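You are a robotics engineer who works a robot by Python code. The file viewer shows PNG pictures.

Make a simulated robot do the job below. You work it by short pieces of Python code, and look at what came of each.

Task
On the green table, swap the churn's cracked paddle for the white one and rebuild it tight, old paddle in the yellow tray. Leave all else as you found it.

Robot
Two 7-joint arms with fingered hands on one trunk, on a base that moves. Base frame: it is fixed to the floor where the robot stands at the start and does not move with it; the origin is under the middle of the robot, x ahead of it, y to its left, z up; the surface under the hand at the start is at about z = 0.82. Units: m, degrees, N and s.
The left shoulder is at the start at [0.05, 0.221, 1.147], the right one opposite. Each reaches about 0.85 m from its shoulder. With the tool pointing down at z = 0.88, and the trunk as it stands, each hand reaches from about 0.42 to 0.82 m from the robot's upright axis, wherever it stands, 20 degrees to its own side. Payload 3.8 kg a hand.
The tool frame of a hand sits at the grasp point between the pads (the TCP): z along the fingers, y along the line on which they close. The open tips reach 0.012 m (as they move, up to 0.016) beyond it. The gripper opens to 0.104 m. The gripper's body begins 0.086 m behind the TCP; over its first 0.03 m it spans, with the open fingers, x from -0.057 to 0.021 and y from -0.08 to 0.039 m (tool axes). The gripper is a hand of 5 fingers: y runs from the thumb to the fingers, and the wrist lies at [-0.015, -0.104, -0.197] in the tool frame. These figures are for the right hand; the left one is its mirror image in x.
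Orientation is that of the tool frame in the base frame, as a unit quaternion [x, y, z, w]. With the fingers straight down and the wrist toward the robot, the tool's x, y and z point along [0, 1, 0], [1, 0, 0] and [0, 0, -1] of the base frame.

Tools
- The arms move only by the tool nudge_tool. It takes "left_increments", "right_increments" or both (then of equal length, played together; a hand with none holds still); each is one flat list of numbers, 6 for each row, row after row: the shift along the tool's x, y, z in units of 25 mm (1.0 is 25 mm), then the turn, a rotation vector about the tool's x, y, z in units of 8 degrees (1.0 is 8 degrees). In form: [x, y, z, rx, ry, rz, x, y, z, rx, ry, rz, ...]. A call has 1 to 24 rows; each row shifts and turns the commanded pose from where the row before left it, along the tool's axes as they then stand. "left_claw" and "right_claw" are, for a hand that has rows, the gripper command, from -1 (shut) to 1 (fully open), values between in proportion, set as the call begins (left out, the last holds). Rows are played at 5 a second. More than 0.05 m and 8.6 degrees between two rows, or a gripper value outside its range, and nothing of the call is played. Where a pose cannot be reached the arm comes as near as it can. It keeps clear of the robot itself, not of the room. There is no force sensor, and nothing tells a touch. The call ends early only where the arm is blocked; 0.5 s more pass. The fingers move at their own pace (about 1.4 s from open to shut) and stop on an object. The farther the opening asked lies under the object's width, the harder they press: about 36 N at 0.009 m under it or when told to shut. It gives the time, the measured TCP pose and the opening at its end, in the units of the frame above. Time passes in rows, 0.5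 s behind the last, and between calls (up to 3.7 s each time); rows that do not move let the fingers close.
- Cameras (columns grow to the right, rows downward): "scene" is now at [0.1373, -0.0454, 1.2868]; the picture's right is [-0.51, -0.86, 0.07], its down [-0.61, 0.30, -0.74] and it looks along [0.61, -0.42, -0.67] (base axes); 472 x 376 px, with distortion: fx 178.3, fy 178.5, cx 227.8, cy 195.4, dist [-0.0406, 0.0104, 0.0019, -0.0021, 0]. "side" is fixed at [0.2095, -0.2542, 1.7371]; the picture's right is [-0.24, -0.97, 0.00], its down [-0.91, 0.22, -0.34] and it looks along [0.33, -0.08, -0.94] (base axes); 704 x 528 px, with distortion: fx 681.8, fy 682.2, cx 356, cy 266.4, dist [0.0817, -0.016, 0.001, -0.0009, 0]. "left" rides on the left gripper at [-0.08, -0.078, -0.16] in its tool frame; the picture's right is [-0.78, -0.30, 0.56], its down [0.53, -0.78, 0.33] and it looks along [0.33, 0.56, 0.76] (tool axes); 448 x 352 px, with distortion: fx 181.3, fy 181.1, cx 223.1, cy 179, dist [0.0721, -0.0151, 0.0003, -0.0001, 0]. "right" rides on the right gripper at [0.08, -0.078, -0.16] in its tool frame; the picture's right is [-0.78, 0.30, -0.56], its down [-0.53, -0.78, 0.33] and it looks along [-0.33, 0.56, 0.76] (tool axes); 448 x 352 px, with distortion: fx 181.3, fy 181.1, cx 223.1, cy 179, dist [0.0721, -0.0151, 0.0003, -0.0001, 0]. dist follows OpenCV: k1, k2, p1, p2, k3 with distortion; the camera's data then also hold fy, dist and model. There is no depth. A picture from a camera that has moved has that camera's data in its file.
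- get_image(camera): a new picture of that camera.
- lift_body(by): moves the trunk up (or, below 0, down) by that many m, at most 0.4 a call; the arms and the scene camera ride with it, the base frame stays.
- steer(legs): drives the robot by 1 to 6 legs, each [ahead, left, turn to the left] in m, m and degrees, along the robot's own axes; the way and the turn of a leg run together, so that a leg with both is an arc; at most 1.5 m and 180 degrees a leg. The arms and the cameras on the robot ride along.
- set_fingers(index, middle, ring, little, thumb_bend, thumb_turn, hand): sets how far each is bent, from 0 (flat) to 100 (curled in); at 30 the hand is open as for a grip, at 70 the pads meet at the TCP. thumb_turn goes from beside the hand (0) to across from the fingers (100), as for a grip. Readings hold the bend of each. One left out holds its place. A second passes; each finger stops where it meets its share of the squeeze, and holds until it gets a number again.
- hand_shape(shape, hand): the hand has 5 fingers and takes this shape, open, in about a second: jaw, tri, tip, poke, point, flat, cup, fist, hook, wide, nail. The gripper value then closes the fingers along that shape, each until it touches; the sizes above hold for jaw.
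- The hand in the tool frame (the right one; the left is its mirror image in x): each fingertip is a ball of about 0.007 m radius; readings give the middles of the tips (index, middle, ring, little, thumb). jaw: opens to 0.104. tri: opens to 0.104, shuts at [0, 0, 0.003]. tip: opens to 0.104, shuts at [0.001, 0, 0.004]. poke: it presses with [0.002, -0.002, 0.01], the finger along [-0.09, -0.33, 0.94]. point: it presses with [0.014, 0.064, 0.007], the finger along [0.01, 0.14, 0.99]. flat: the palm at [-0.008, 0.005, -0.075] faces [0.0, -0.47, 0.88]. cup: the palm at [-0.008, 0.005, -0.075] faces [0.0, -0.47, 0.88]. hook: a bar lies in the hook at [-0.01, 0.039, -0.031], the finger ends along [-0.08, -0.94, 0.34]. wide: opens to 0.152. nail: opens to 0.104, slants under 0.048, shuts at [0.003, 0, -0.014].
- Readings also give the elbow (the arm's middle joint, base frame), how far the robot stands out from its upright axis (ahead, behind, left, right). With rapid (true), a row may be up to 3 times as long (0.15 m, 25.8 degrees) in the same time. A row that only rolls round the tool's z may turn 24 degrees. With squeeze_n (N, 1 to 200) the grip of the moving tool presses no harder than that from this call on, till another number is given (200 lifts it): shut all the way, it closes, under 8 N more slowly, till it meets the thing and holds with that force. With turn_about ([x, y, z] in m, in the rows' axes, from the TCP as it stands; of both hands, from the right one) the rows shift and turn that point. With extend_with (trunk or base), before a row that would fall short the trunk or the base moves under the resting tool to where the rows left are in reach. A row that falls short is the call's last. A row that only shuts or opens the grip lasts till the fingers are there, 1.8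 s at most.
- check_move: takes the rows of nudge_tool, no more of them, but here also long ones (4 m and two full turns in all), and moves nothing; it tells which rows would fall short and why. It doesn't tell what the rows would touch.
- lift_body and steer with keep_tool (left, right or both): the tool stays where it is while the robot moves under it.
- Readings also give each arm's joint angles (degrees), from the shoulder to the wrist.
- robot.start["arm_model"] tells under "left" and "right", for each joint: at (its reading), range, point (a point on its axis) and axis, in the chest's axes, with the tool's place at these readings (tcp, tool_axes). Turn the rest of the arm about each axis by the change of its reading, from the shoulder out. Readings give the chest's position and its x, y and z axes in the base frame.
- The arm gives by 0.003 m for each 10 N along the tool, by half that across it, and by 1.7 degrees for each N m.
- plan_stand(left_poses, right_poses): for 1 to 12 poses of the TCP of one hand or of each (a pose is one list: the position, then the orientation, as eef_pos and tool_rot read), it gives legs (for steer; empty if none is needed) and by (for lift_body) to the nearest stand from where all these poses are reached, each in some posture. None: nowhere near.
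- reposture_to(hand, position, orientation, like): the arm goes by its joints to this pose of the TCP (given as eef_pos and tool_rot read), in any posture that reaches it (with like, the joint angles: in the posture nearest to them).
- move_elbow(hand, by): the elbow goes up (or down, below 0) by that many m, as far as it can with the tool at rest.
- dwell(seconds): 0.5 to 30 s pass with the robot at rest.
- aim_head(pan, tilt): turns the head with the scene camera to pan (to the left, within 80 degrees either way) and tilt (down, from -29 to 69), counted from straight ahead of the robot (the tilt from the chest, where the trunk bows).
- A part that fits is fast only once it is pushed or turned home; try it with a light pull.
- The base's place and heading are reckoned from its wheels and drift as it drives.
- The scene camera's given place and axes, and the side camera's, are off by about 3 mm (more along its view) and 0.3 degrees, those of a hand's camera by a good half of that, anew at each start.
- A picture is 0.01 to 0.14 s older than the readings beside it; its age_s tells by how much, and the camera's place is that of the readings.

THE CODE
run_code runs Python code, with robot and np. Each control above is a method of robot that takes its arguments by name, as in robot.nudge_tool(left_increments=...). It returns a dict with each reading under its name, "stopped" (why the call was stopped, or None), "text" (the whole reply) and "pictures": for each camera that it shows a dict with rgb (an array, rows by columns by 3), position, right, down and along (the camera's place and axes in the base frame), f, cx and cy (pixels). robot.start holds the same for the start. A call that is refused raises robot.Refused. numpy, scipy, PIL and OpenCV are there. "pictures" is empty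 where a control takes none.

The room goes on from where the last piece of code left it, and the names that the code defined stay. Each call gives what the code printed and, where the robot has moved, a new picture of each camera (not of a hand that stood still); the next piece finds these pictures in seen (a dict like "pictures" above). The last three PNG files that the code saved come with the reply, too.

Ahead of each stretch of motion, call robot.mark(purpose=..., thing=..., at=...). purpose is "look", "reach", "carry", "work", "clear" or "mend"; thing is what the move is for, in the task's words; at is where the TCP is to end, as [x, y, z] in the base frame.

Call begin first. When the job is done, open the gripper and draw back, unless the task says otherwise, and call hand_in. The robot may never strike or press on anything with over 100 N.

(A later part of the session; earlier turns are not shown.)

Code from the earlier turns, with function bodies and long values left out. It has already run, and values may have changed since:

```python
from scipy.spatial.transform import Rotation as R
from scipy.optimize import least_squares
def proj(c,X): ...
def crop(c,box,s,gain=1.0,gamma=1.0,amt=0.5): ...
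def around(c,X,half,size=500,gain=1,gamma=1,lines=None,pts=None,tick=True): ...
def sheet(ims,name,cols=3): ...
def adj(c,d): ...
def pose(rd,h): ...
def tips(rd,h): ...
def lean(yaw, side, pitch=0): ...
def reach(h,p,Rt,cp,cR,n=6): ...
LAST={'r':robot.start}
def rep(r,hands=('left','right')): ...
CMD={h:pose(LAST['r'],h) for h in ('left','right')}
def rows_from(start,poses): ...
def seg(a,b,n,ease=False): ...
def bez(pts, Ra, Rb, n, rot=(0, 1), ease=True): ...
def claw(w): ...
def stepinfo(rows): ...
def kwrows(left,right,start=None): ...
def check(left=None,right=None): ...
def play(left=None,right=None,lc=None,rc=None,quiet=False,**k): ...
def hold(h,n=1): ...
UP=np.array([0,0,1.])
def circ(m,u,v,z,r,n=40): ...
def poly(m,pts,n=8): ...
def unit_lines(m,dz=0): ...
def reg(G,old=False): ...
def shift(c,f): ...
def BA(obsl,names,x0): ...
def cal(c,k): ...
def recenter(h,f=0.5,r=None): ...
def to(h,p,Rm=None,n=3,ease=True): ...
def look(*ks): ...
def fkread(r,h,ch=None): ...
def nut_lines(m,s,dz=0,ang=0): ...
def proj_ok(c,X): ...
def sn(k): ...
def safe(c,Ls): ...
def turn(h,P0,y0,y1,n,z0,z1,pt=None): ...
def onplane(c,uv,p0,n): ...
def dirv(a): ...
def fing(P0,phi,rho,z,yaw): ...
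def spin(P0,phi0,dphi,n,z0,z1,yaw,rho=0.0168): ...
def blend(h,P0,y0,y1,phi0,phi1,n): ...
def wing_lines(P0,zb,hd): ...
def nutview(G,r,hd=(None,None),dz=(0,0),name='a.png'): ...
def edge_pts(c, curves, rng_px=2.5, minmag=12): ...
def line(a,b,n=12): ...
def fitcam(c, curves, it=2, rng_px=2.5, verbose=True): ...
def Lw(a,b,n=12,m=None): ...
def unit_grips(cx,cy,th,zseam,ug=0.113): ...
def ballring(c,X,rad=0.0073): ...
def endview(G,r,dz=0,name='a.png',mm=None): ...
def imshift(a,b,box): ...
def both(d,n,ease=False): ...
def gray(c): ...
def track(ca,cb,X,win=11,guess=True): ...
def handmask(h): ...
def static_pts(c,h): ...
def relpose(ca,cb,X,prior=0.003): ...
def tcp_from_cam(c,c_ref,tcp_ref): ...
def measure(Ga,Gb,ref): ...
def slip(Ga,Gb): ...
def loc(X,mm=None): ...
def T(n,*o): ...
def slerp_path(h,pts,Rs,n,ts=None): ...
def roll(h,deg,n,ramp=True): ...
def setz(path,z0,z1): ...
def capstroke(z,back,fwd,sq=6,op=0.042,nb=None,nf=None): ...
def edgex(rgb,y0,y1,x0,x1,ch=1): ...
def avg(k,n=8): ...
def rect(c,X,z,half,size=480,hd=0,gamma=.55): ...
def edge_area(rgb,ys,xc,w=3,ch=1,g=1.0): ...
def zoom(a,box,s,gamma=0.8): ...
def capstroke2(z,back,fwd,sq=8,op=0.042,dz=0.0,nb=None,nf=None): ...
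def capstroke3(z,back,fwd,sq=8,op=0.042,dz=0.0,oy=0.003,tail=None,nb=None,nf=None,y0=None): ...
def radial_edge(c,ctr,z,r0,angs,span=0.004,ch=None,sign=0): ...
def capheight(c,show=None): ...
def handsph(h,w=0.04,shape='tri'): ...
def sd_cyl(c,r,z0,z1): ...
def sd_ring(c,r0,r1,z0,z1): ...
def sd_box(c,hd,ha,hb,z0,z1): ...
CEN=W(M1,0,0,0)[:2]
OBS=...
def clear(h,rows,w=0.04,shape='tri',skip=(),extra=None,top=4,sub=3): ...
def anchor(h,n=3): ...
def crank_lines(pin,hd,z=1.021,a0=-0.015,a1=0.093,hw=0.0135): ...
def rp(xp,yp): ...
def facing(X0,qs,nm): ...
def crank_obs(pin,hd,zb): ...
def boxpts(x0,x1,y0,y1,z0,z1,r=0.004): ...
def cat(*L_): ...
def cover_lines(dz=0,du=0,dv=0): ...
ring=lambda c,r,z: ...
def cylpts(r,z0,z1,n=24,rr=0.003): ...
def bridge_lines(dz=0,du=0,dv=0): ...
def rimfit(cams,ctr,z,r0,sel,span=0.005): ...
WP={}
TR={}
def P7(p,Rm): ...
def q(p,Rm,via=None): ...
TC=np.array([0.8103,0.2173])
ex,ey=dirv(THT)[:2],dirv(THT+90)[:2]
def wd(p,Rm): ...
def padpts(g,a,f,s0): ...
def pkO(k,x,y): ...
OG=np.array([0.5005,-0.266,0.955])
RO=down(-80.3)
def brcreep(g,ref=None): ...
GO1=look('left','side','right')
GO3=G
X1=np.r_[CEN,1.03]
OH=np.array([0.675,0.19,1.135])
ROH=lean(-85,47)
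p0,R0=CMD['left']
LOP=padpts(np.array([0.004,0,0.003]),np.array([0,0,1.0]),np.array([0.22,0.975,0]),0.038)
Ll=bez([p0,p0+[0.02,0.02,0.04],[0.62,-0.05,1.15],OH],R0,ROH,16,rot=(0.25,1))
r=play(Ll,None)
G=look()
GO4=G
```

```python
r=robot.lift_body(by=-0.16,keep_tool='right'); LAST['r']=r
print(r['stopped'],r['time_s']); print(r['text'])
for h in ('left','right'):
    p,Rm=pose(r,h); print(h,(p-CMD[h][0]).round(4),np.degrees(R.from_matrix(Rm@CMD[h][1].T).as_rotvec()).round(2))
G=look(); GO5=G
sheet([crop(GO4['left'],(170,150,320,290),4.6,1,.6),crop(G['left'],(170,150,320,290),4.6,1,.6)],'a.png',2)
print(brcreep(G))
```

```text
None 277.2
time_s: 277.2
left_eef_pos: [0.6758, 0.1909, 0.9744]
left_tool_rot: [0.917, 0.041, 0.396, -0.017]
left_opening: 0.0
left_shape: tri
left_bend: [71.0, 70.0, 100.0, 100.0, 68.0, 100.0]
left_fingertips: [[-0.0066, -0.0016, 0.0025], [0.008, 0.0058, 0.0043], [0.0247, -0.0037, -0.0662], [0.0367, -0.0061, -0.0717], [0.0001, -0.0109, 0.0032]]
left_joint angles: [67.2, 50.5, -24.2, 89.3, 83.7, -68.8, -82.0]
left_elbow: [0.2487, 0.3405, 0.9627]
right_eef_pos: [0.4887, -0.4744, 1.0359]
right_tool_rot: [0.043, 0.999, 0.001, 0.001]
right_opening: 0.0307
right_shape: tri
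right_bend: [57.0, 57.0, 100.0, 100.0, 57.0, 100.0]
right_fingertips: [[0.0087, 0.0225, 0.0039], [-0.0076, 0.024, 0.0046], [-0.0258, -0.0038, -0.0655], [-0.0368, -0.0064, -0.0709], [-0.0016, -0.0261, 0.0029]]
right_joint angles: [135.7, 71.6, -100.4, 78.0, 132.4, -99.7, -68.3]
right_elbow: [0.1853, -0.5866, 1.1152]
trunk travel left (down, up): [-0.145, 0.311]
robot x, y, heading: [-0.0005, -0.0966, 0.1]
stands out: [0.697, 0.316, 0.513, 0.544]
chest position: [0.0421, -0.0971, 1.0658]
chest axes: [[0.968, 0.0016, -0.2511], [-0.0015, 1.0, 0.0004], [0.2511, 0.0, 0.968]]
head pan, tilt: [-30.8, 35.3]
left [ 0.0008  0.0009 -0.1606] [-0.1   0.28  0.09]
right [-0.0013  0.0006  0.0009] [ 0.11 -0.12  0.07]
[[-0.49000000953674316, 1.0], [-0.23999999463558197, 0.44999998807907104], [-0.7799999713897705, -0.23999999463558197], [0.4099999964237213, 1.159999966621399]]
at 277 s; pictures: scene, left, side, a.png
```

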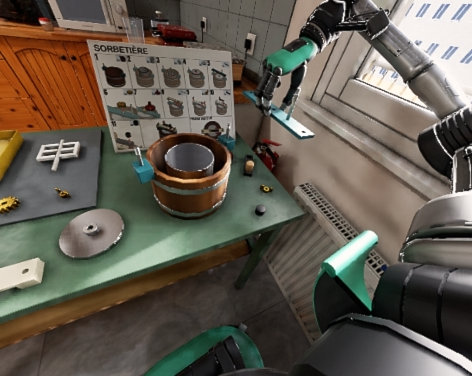

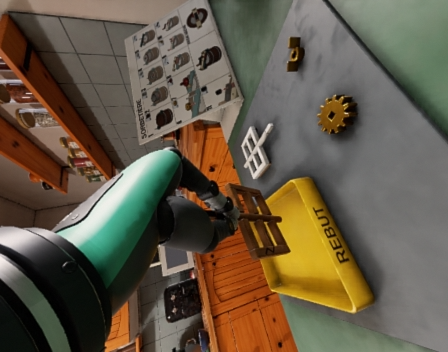

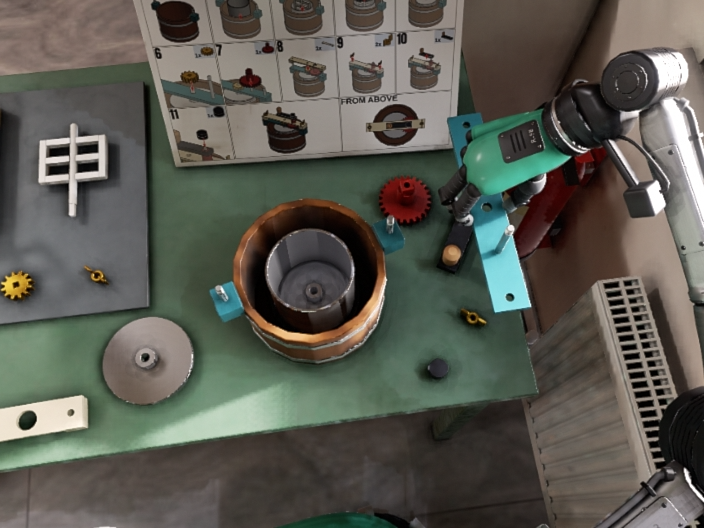

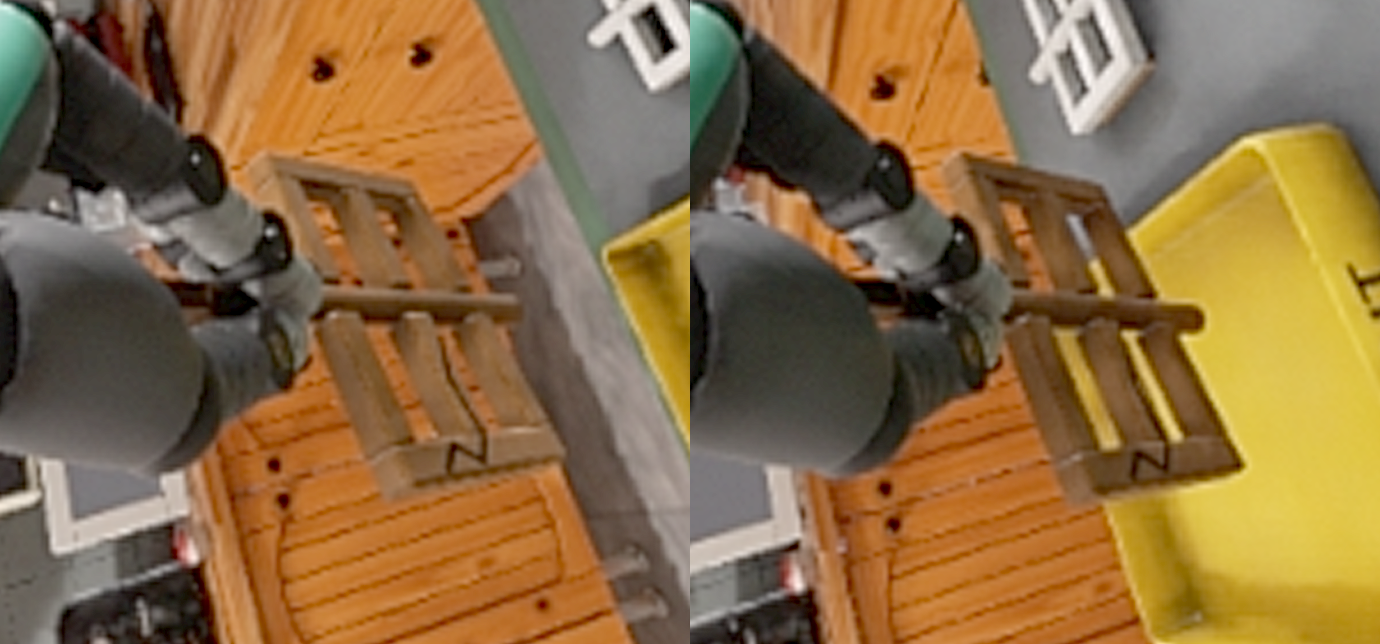

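```python
def padmodel():
    Ls=[np.array([[0,0,0],[0.148,0,0.0]])]
    for n_ in (-0.005,0.005): Ls.append(np.array([[0.0555,-0.046,n_],[0.1245,-0.046,n_],[0.1245,0.046,n_],[0.0555,0.046,n_],[0.0555,-0.046,n_]]))
    return Ls
def fitpad(obs,o0,R0,prior=None):
    # obs: (cam,uv,model point); returns origin (square top) and axes (s,t,n) in the base frame
    def res(x):
        Rm=R.from_rotvec(x[3:]).as_matrix()@R0; o=o0+x[:3]
        out=[proj(c,o+Rm@np.array(m_))[0]-uv for c,uv,m_ in obs]
        if prior is not None: out.append(prior(o,Rm))
        return np.concatenate(out)
    o=least_squares(res,np.zeros(6),x_scale=1e-2); return o0+o.x[:3],R.from_rotvec(o.x[3:]).as_matrix()@R0,o.fun
c=GO5['left']; pT,RT=pose(LAST['r'],'left')
zp=lambda x,y:np.array([170+(x-1.8)/4.6,150+(y-1.8)/4.6])
R0=RT@np.array([[0,0,1],[0,1,0],[-1,0,0]]).T   # s=tool z, t=tool y, n=-tool x
obs=[(c,zp(507,318),(0.146,0,0)),(c,zp(372,465),(0.0555,-0.046,0.005)),(c,zp(540,440),(0.1245,-0.046,0.005)),(c,zp(390,505),(0.0555,-0.046,-0.005)),(c,zp(555,465),(0.1245,-0.046,-0.005)),(c,zp(268,153),(0.0555,0.046,0.005)),(c,zp(415,187),(0.1245,0.046,0.005))]
g=pT+RT@np.array([0.004,-0.002,0.003])
o,Rp_,f=fitpad(obs,pT+RT@np.array([0.004,0,-0.035]),R0,lambda o,Rm:(o+Rm[:,0]*0.038-g)/0.002)
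print(f.round(1)); print('axis tool',(RT.T@Rp_[:,0]).round(3),'t',(RT.T@Rp_[:,1]).round(3)); print('axis world',Rp_[:,0].round(3),Rp_[:,1].round(3),'elev',np.degrees(np.arcsin(Rp_[2,0])),'heading',np.degrees(np.arctan2(Rp_[1,0],Rp_[0,0])),'tip',(o+Rp_[:,0]*0.148).round(4))
OREL=(RT.T@(o-pT),RT.T@Rp_)
sheet([around(c,o+Rp_[:,0]*0.08,0.09,800,gamma=.6,lines=[o+L_@Rp_.T for L_ in padmodel()]+[np.array([TR[k] for k in ('FR','FL','NL','NR','FR')])])],'a.png',1)
```

```text
[ 0.  -1.2  5.7  2.1  5.4  2.6 -4.7 -2.4 -4.   0.7 -2.3 -0.5 -0.8 -1.2
  1.9 -2.4 -0.8]
axis tool [-0.287  0.003  0.958] t [0.039 0.999 0.009]
axis world [ 0.499  0.041 -0.866] [ 0.122 -0.992  0.023] elev -59.98172498900534 heading 4.667843006865039 tip [0.7392 0.1929 0.8784]
at 277 s; pictures: a.png
```

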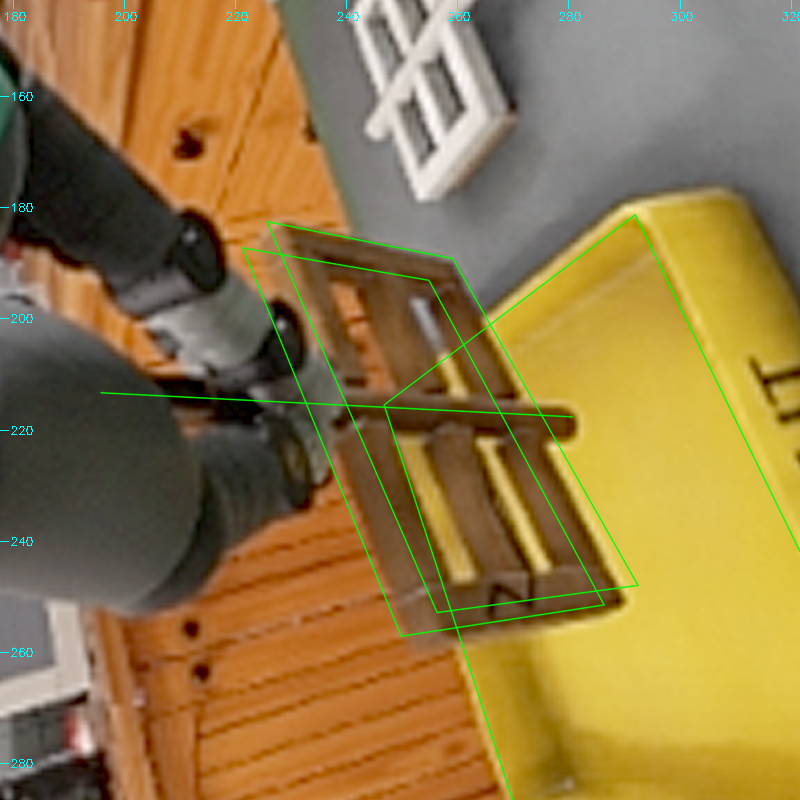

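```python
CMD['left']=(pT,RT); CMD['right']=(CMD['right'][0],CMD['right'][1])
YT=-86; TIP=np.r_[TC+0.066*ex+0.002*ey,0.837]; dh=dirv(YT+90); gT=np.array([0.004,-0.002,0.003])
def arcpose(el,ln):
    Rm=lean(YT,ln); g=TIP+0.11*(-dh*np.cos(np.radians(el))+UP*np.sin(np.radians(el))); return g-Rm@gT,Rm
A0=arcpose(55,52)
Ll=bez([pT,pT+[0.06,0.015,0.005],A0[0]+[-0.005,0,0.035],A0[0]+[0,0,0.003]],RT,A0[1],8)
ARC=[arcpose(el,ln) for el,ln in ((51,52),(44,52),(36,52),(28,51),(21,49),(15,47),(11,46))]
P_,r_=padpts(OREL[0]+OREL[1][:,0]*0.038,OREL[1][:,0],OREL[1][:,1],0.038)
clear('left',Ll,0.01,extra=(P_,r_),top=3); clear('left',ARC,0.012,top=4); clear('left',ARC[-1:]*2,0.035,top=4)
r=check(Ll+ARC,None); print([p.round(3).tolist() for p,_ in ARC])
r=play(Ll,None); print(r['left_fingertips'])
G=look(); GO6=G
sheet([crop(G['left'],(170,130,370,330),4.5,1,.7)],'a.png',1)
```

```text
left clear: [('floor', 2, 'LOAD', 7.0), ('mat', 5, 'LOAD', 7.0), ('tray', 21, 'LOAD', 7.0)]
left clear: [('floor', 9, 'finger', 6.0), ('tray', 10, 'finger', 6.0), ('mat', 12, 'finger', 6.0), ('white', 83, 'finger', 6.0)]
left clear: [('tray', 4, 'finger', 0.0), ('floor', 9, 'finger', 0.0), ('mat', 12, 'finger', 0.0), ('white', 77, 'finger', 0.0)]
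{'left_increments': (15, np.float64(25.7), np.float64(2.0))}
every row is in reach
left fingertips at the last pose, as now bent (base frame): [[0.759, 0.201, 0.85], [0.772, 0.194, 0.859], [0.732, 0.202, 0.92], [0.737, 0.204, 0.932], [0.764, 0.211, 0.854]]
[[0.802, 0.204, 0.921], [0.792, 0.203, 0.912], [0.783, 0.202, 0.9], [0.774, 0.202, 0.887], [0.769, 0.201, 0.875], [0.765, 0.201, 0.865], [0.763, 0.201, 0.857]]
t 279.3 stopped None
  left cmd [0.8084 0.2039 0.9288] err mm [-1.7 -0.8  0.3] deg [-0.1 -0.  -0.1] open 0.0 q [84, 29, -28, 43, 81, -63, -113] tips [-0.0069, -0.0038, 0.0018] [0.0001, -0.0109, 0.0032]
[[-0.0069, -0.0038, 0.0018], [0.01, 0.0057, 0.0038], [0.0247, -0.0037, -0.0662], [0.0367, -0.0061, -0.0717], [0.0001, -0.0109, 0.0032]]
at 279 s; pictures: scene, left, side, a.png
```

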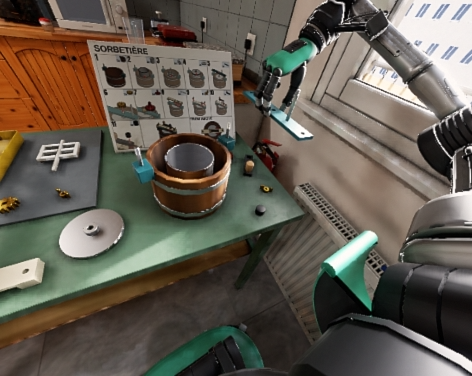

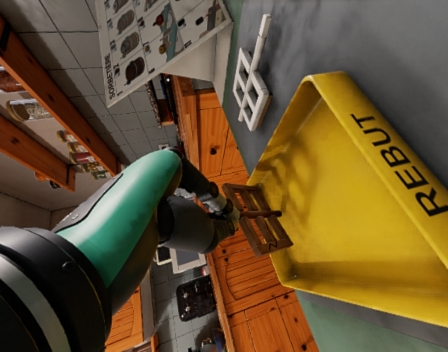

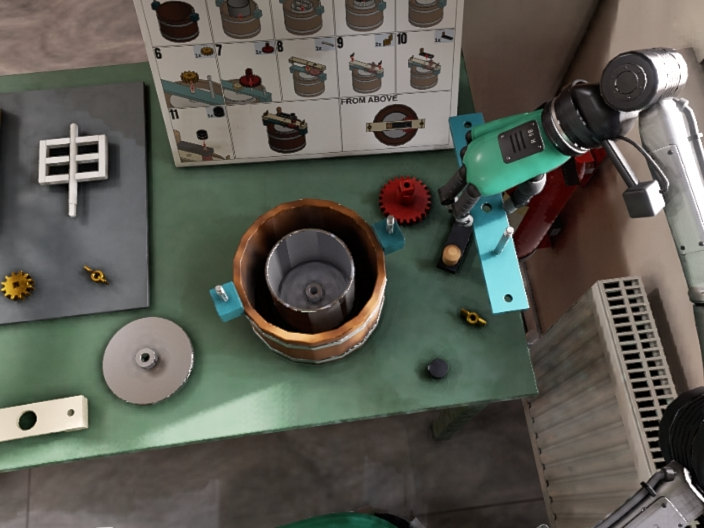

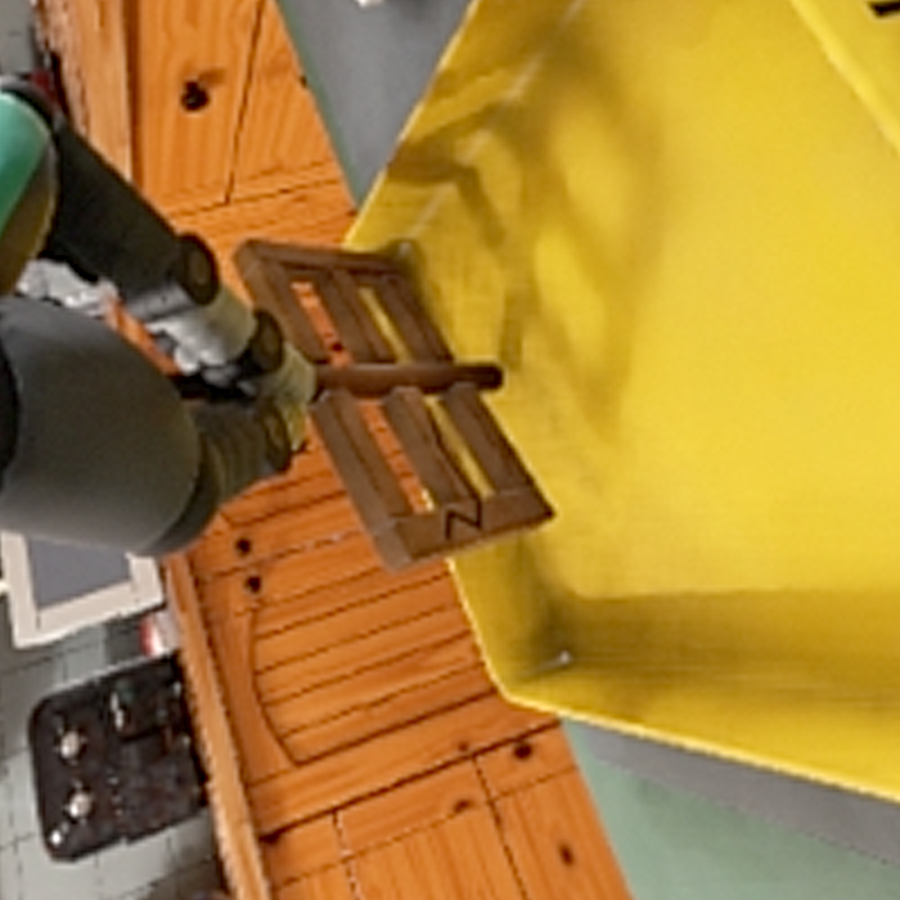

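```python
ARC2=[(p+[0.001,0.003*i/6,0],Rm) for i,(p,Rm) in enumerate(ARC)]
r=play(ARC2,None); print(r['left_fingertips'])
G=look(); GO7=G
sheet([crop(G['left'],(150,110,370,350),4.2,1,.7)],'a.png',1)
```

```text
t 281.1 stopped None
  left cmd [0.7645 0.2038 0.8572] err mm [-2.2 -1.2  0.1] deg [-0.1 -0.2  0.1] open 0.0 q [71, 35, -27, 58, 82, -63, -106] tips [-0.008, -0.0009, 0.0027] [0.0015, -0.0082, 0.0016]
[[-0.008, -0.0009, 0.0027], [0.0078, 0.0024, 0.0036], [0.0252, -0.0049, -0.0636], [0.0368, -0.0064, -0.0692], [0.0015, -0.0082, 0.0016]]
at 281 s; pictures: scene, left, side, a.png
```

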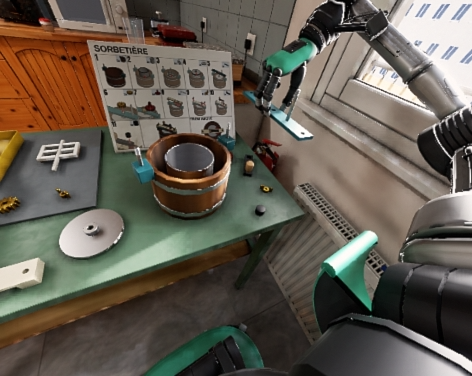

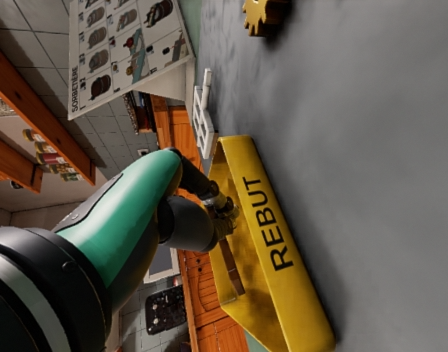

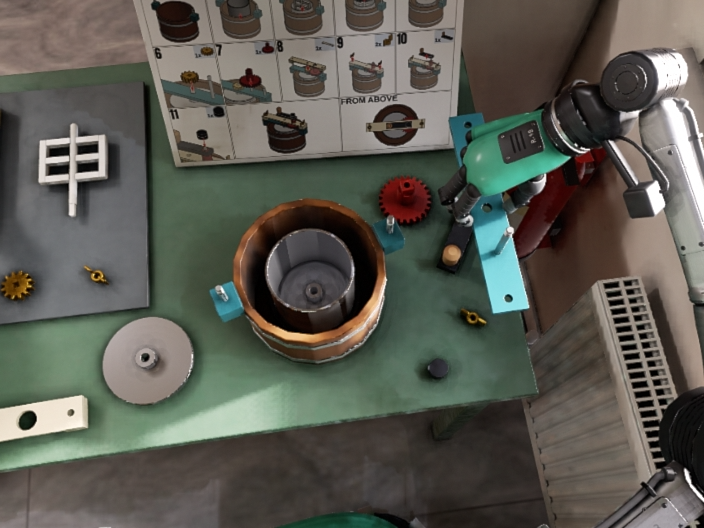

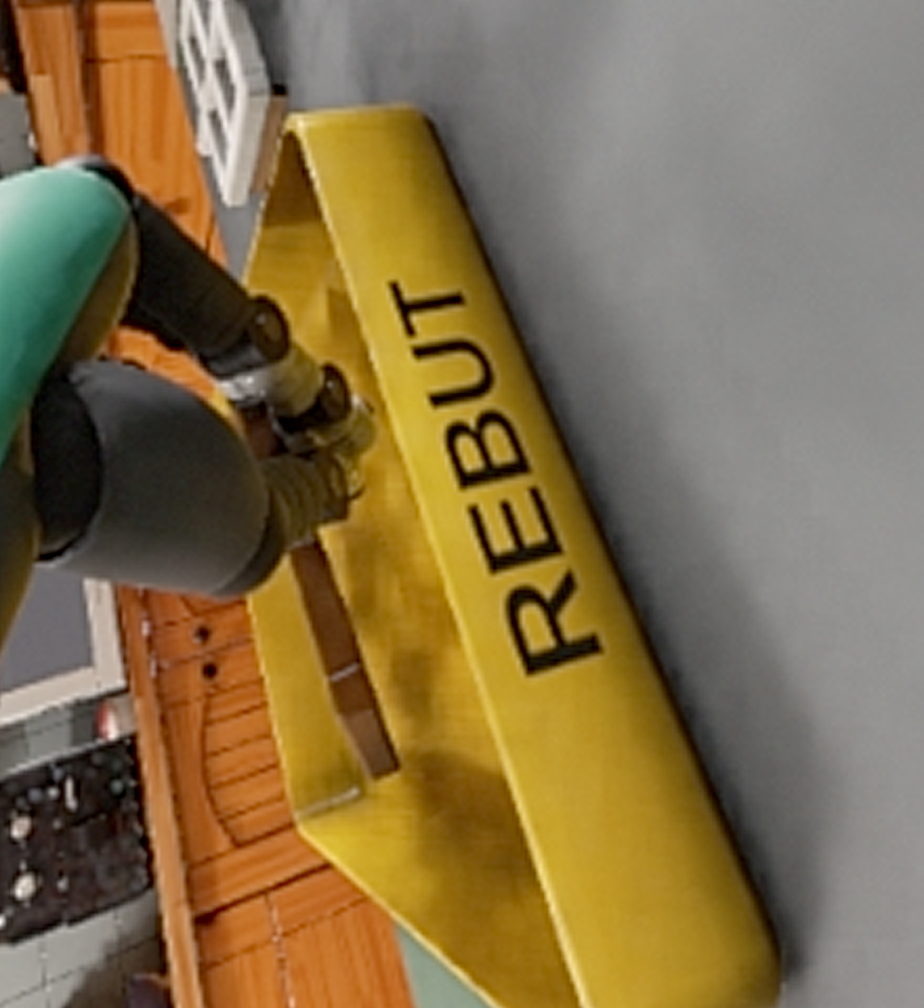

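```python
p0,R0=CMD['left']; p1=p0+[0.002,0.006,-0.005]; R1=lean(-86,43)
clear('left',[(p1,R1)]*2,0.034,top=4)
r=play([(p1,R1)],None)
robot.mark(purpose='clear',thing='cracked paddle',at=[0.71,0.12,0.95])
r=play(hold('left',2),None,lc=claw(0.034)); print(r['left_fingertips'])
G=look('left'); GO8=G
sheet([crop(G['left'],(150,110,370,350),4.2,1,.7)],'a.png',1)
```

```text
left clear: [('floor', 4, 'finger', 0.0), ('mat', 7, 'finger', 0.0), ('tray', 9, 'finger', 0.0), ('white', 82, 'finger', 0.0)]
t 281.7 stopped None
  left cmd [0.7665 0.2098 0.8522] err mm [-2.8 -2.2 -0.7] deg [-0.2 -0.2 -0.1] open 0.0 q [74, 33, -28, 52, 82, -65, -107] tips [-0.008, -0.0009, 0.0027] [0.0015, -0.0082, 0.0016]
t 283.1 stopped None
  left cmd [0.7665 0.2098 0.8522] err mm [-3.  -1.8 -0.2] deg [-0.1 -0.3  0. ] open 0.0336 q [74, 33, -28, 52, 82, -65, -107] tips [-0.009, 0.0234, 0.0045] [0.0006, -0.0252, 0.0028]
[[-0.009, 0.0234, 0.0045], [0.009, 0.0234, 0.004], [0.0253, -0.0073, -0.0554], [0.0378, -0.0072, -0.0609], [0.0006, -0.0252, 0.0028]]
at 283 s; pictures: scene, left, side, a.png
```

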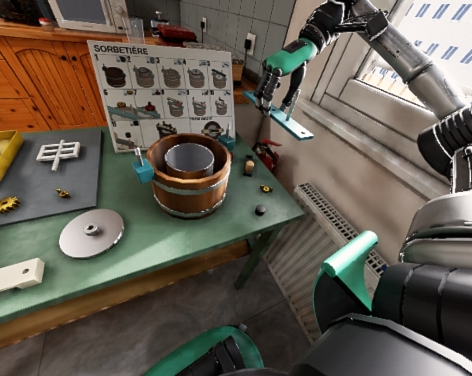

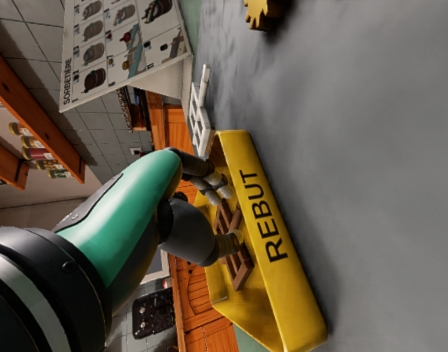

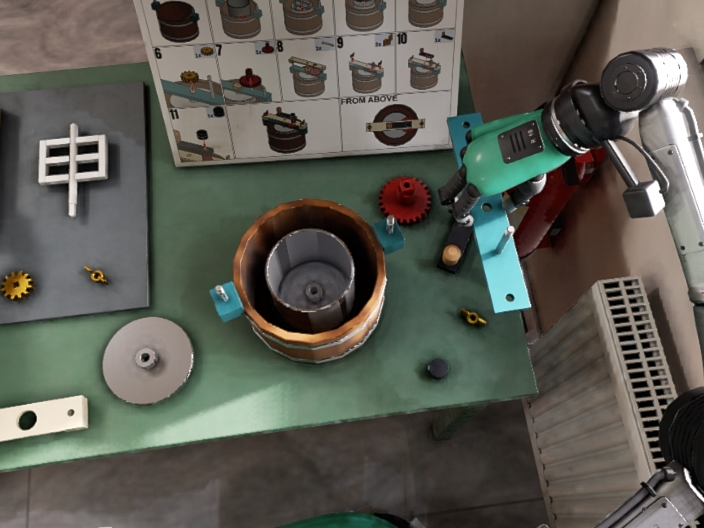

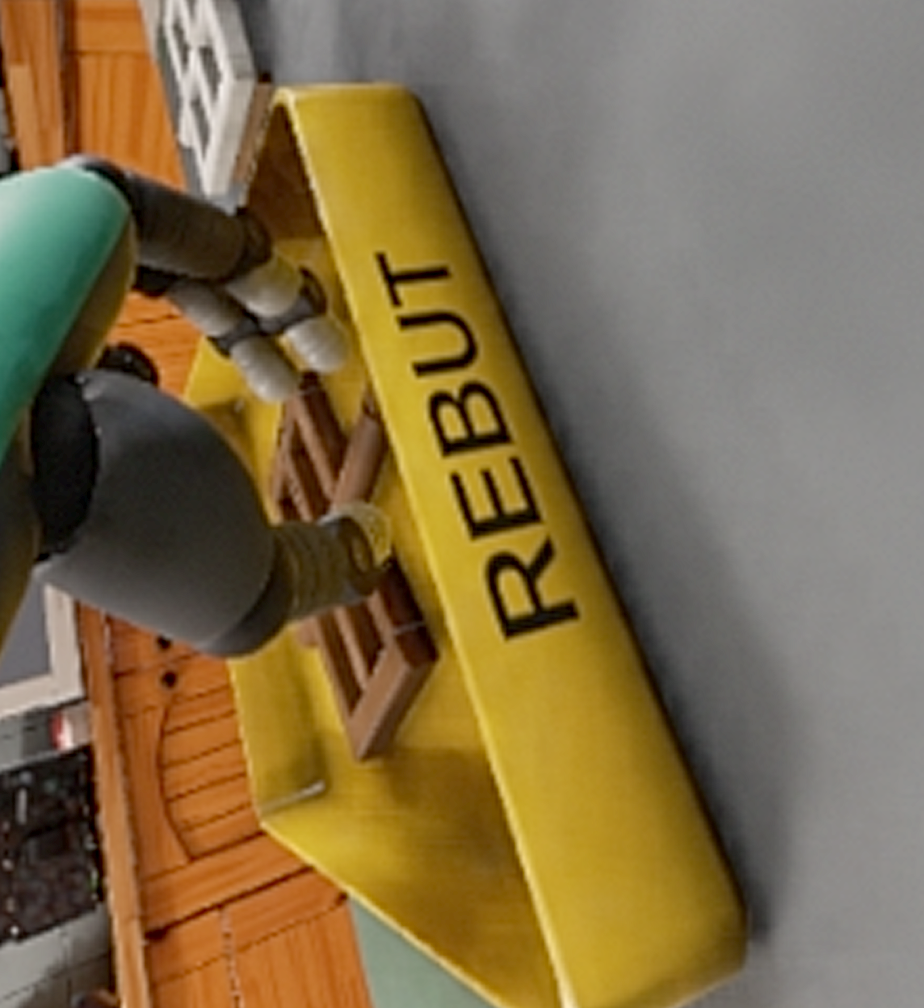

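```python
anchor('left',3)
WA=dirv(-7.5); WSQ=WP['end']+WA*0.0085; WSQ[2]=0.841; RW=lean(-97.5,35)
WG=WSQ-RW[:,2]*0.0036+RW[:,0]*0.001; print(WSQ,WG)
p0,R0=CMD['left']; WH=WG+[-0.004,0,0.045]
Ll=bez([p0,p0+[-0.01,0,0.07],[0.715,0.10,0.95],WH+[0,0,0.012]],R0,RW,10)
clear('left',Ll,0.034,top=4); clear('left',Ll[-1:]*2,0.104,'tip',top=4); clear('left',[(WH,RW),(WG,RW)],0.03,'tip',top=6)
r=check(Ll+[(WG,RW)],None)
r=play(Ll,None)
r=robot.hand_shape(shape='tip',hand='left'); LAST['r']=r
G=look(); GW0=G
def wlines(o,Rm): return [o+L_@Rm.T for L_ in padmodel()]
WO=np.r_[WP['end'][:2],0.841]; WRm=np.array([WA,dirv(82.5),UP]).T
sheet([around(G['left'],WO+WA*0.06,0.085,800,gamma=.9,lines=wlines(WO,WRm)),around(G['left'],np.r_[TC,0.84],0.14,800,gamma=.8),around(G['side'],WO+WA*0.06,0.1,800,gamma=.9,lines=wlines(WO,WRm)),around(G['scene'],WO+WA*0.06,0.1,800,gamma=.9,lines=wlines(WO,WRm))],'a.png',2)
```

```text
left anchored by [-2.7 -1.7 -0.3] [-0.12 -0.25 -0.01]
[0.70602728 0.04169053 0.841     ] [0.70479222 0.04185313 0.84452252]
left clear: [('tray', 15, 'finger', 0.0), ('floor', 17, 'finger', 0.0), ('mat', 20, 'finger', 0.0), ('wshaft', 44, 'finger', 9.0)]
left clear: [('tray', 58, 'thumb', 0.0), ('mat', 61, 'finger', 0.0), ('white', 66, 'finger', 0.0), ('wshaft', 67, 'finger', 0.0)]
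left clear: [('mat', 4, 'finger', 1.0), ('wshaft', 8, 'thumb', 1.0), ('white', 37, 'thumb', 1.0), ('nutL', 48, 'finger', 1.0), ('pinP', 56, 'thumb', 1.0), ('tray', 56, 'thumb', 1.0)]
{'left_increments': (11, np.float64(57.1), np.float64(1.4))}
every row is in reach
left fingertips at the last pose, as now bent (base frame): [[0.698, 0.019, 0.835], [0.713, 0.017, 0.845], [0.696, 0.052, 0.904], [0.703, 0.051, 0.915], [0.711, 0.067, 0.841]]
t 285.6 stopped None
  left cmd [0.7008 0.0419 0.9015] err mm [ 1.2  0.5 -1.8] deg [ 0.2 -0.2  0.1] open 0.0336 q [75, 29, -35, 72, 79, -75, -85] tips [-0.009, 0.0234, 0.0045] [0.0006, -0.0252, 0.0028]
at 287 s; pictures: scene, left, side, a.png
```

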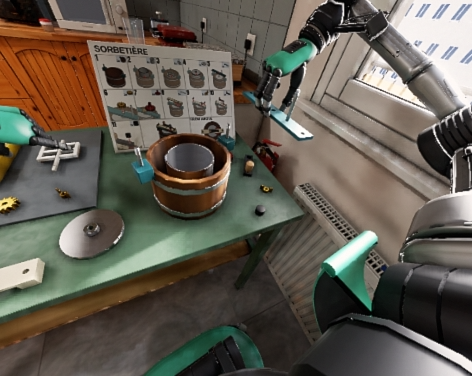

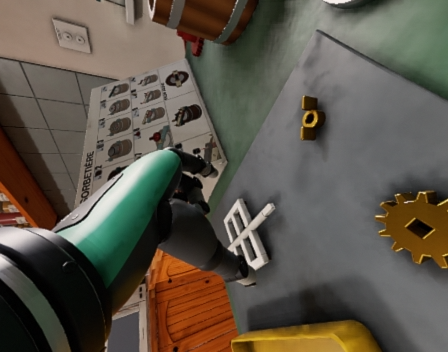

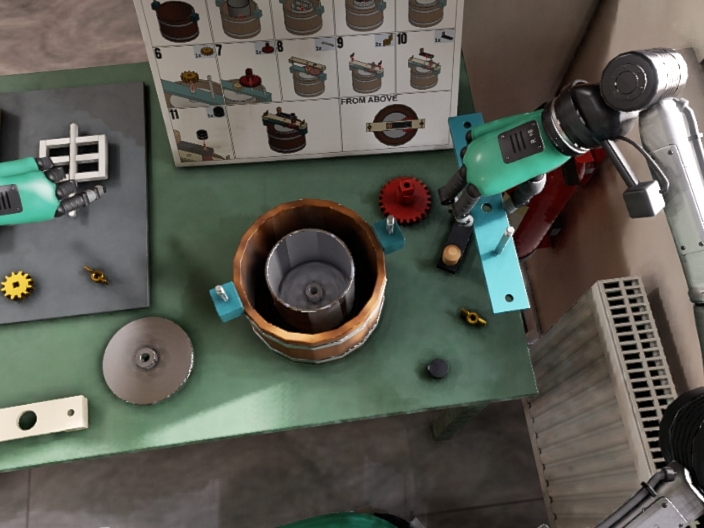

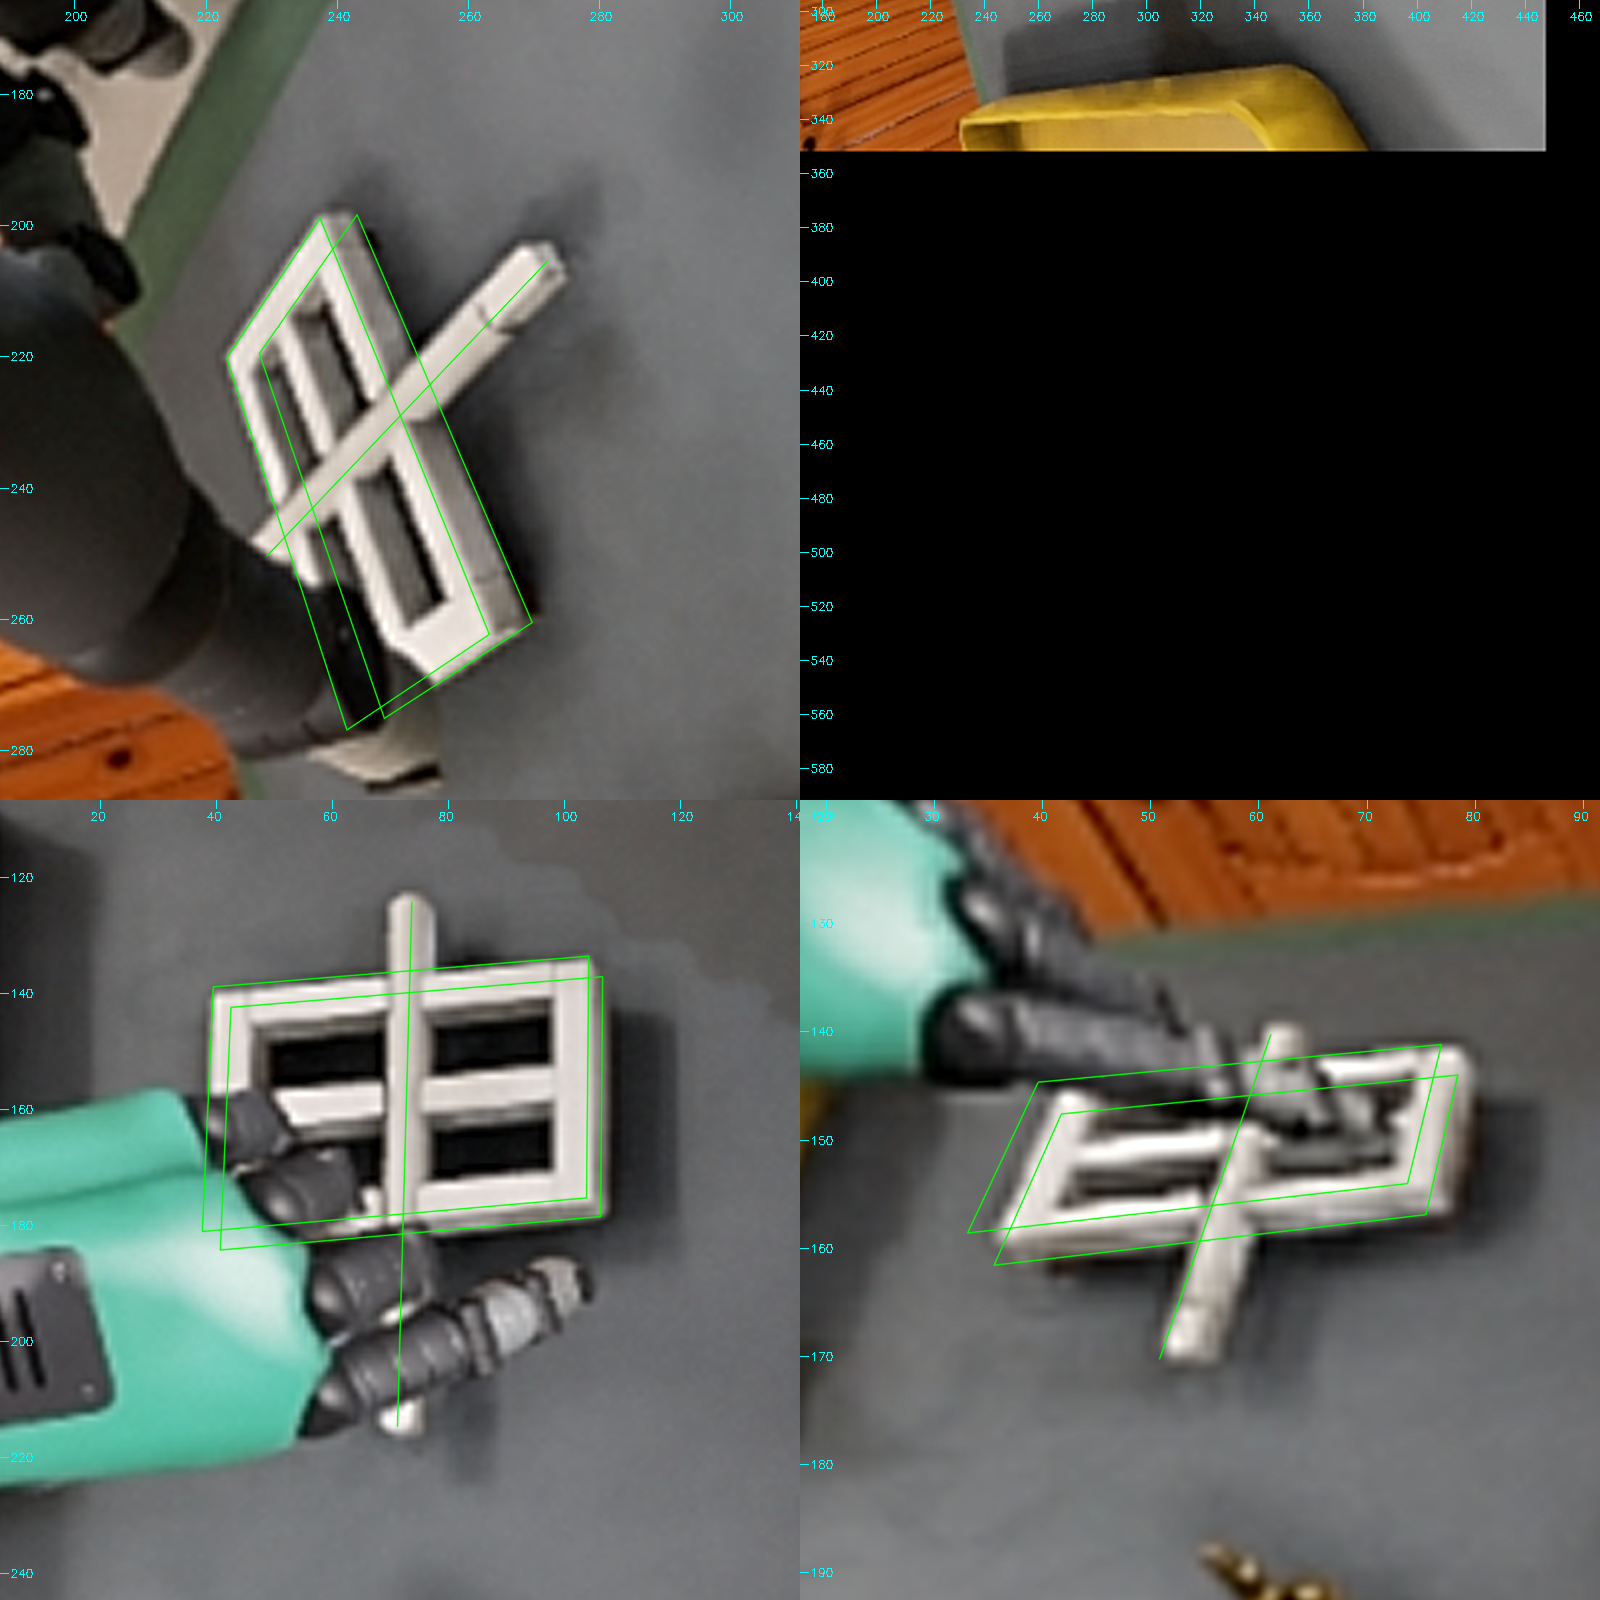

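```python
robot.mark(purpose='reach',thing='white paddle',at=WG.tolist())
p0,R0=CMD['left']
Ll=bez([p0,p0+[0,0,-0.015],WG+[-0.002,0,0.02],WG+[-0.0005,0,0.001]],R0,RW,7)
r=play(Ll,None,lc=claw(0.028)); print(r['left_fingertips'],tips(r,'left')[[0,4]].round(4))
G=look(); GW1=G; G['left']=avg('left',3)
tp=tips(r,'left')[[0,4]]
sheet([around(G['left'],WSQ+WA*0.02,0.06,900,gamma=.9,lines=wlines(WO,WRm)+[(tp,(255,0,0))],pts=[WSQ]),around(G['side'],WSQ,0.04,900,gamma=.9,lines=wlines(WO,WRm)+[(tp,(255,0,0))],pts=[WSQ]),around(G['scene'],WSQ,0.04,900,gamma=.9,lines=wlines(WO,WRm)+[(tp,(255,0,0))],pts=[WSQ])],'a.png',2)
```

```text
t 288.6 stopped None
  left cmd [0.7043 0.0419 0.8455] err mm [ 1.9  0.6 -0.8] deg [ 0.  -0.2  0.2] open 0.0266 q [71, 29, -37, 71, 80, -70, -90] tips [-0.0005, 0.0198, 0.004] [-0.0001, -0.021, 0.003]
[[-0.0005, 0.0198, 0.004], [0.0093, -0.0029, -0.048], [0.0247, -0.0074, -0.0547], [0.0358, -0.008, -0.0617], [-0.0001, -0.021, 0.003]] [[0.7056 0.0226 0.8411]
 [0.7105 0.0631 0.8422]]
at 289 s; pictures: scene, left, side, a.png
```

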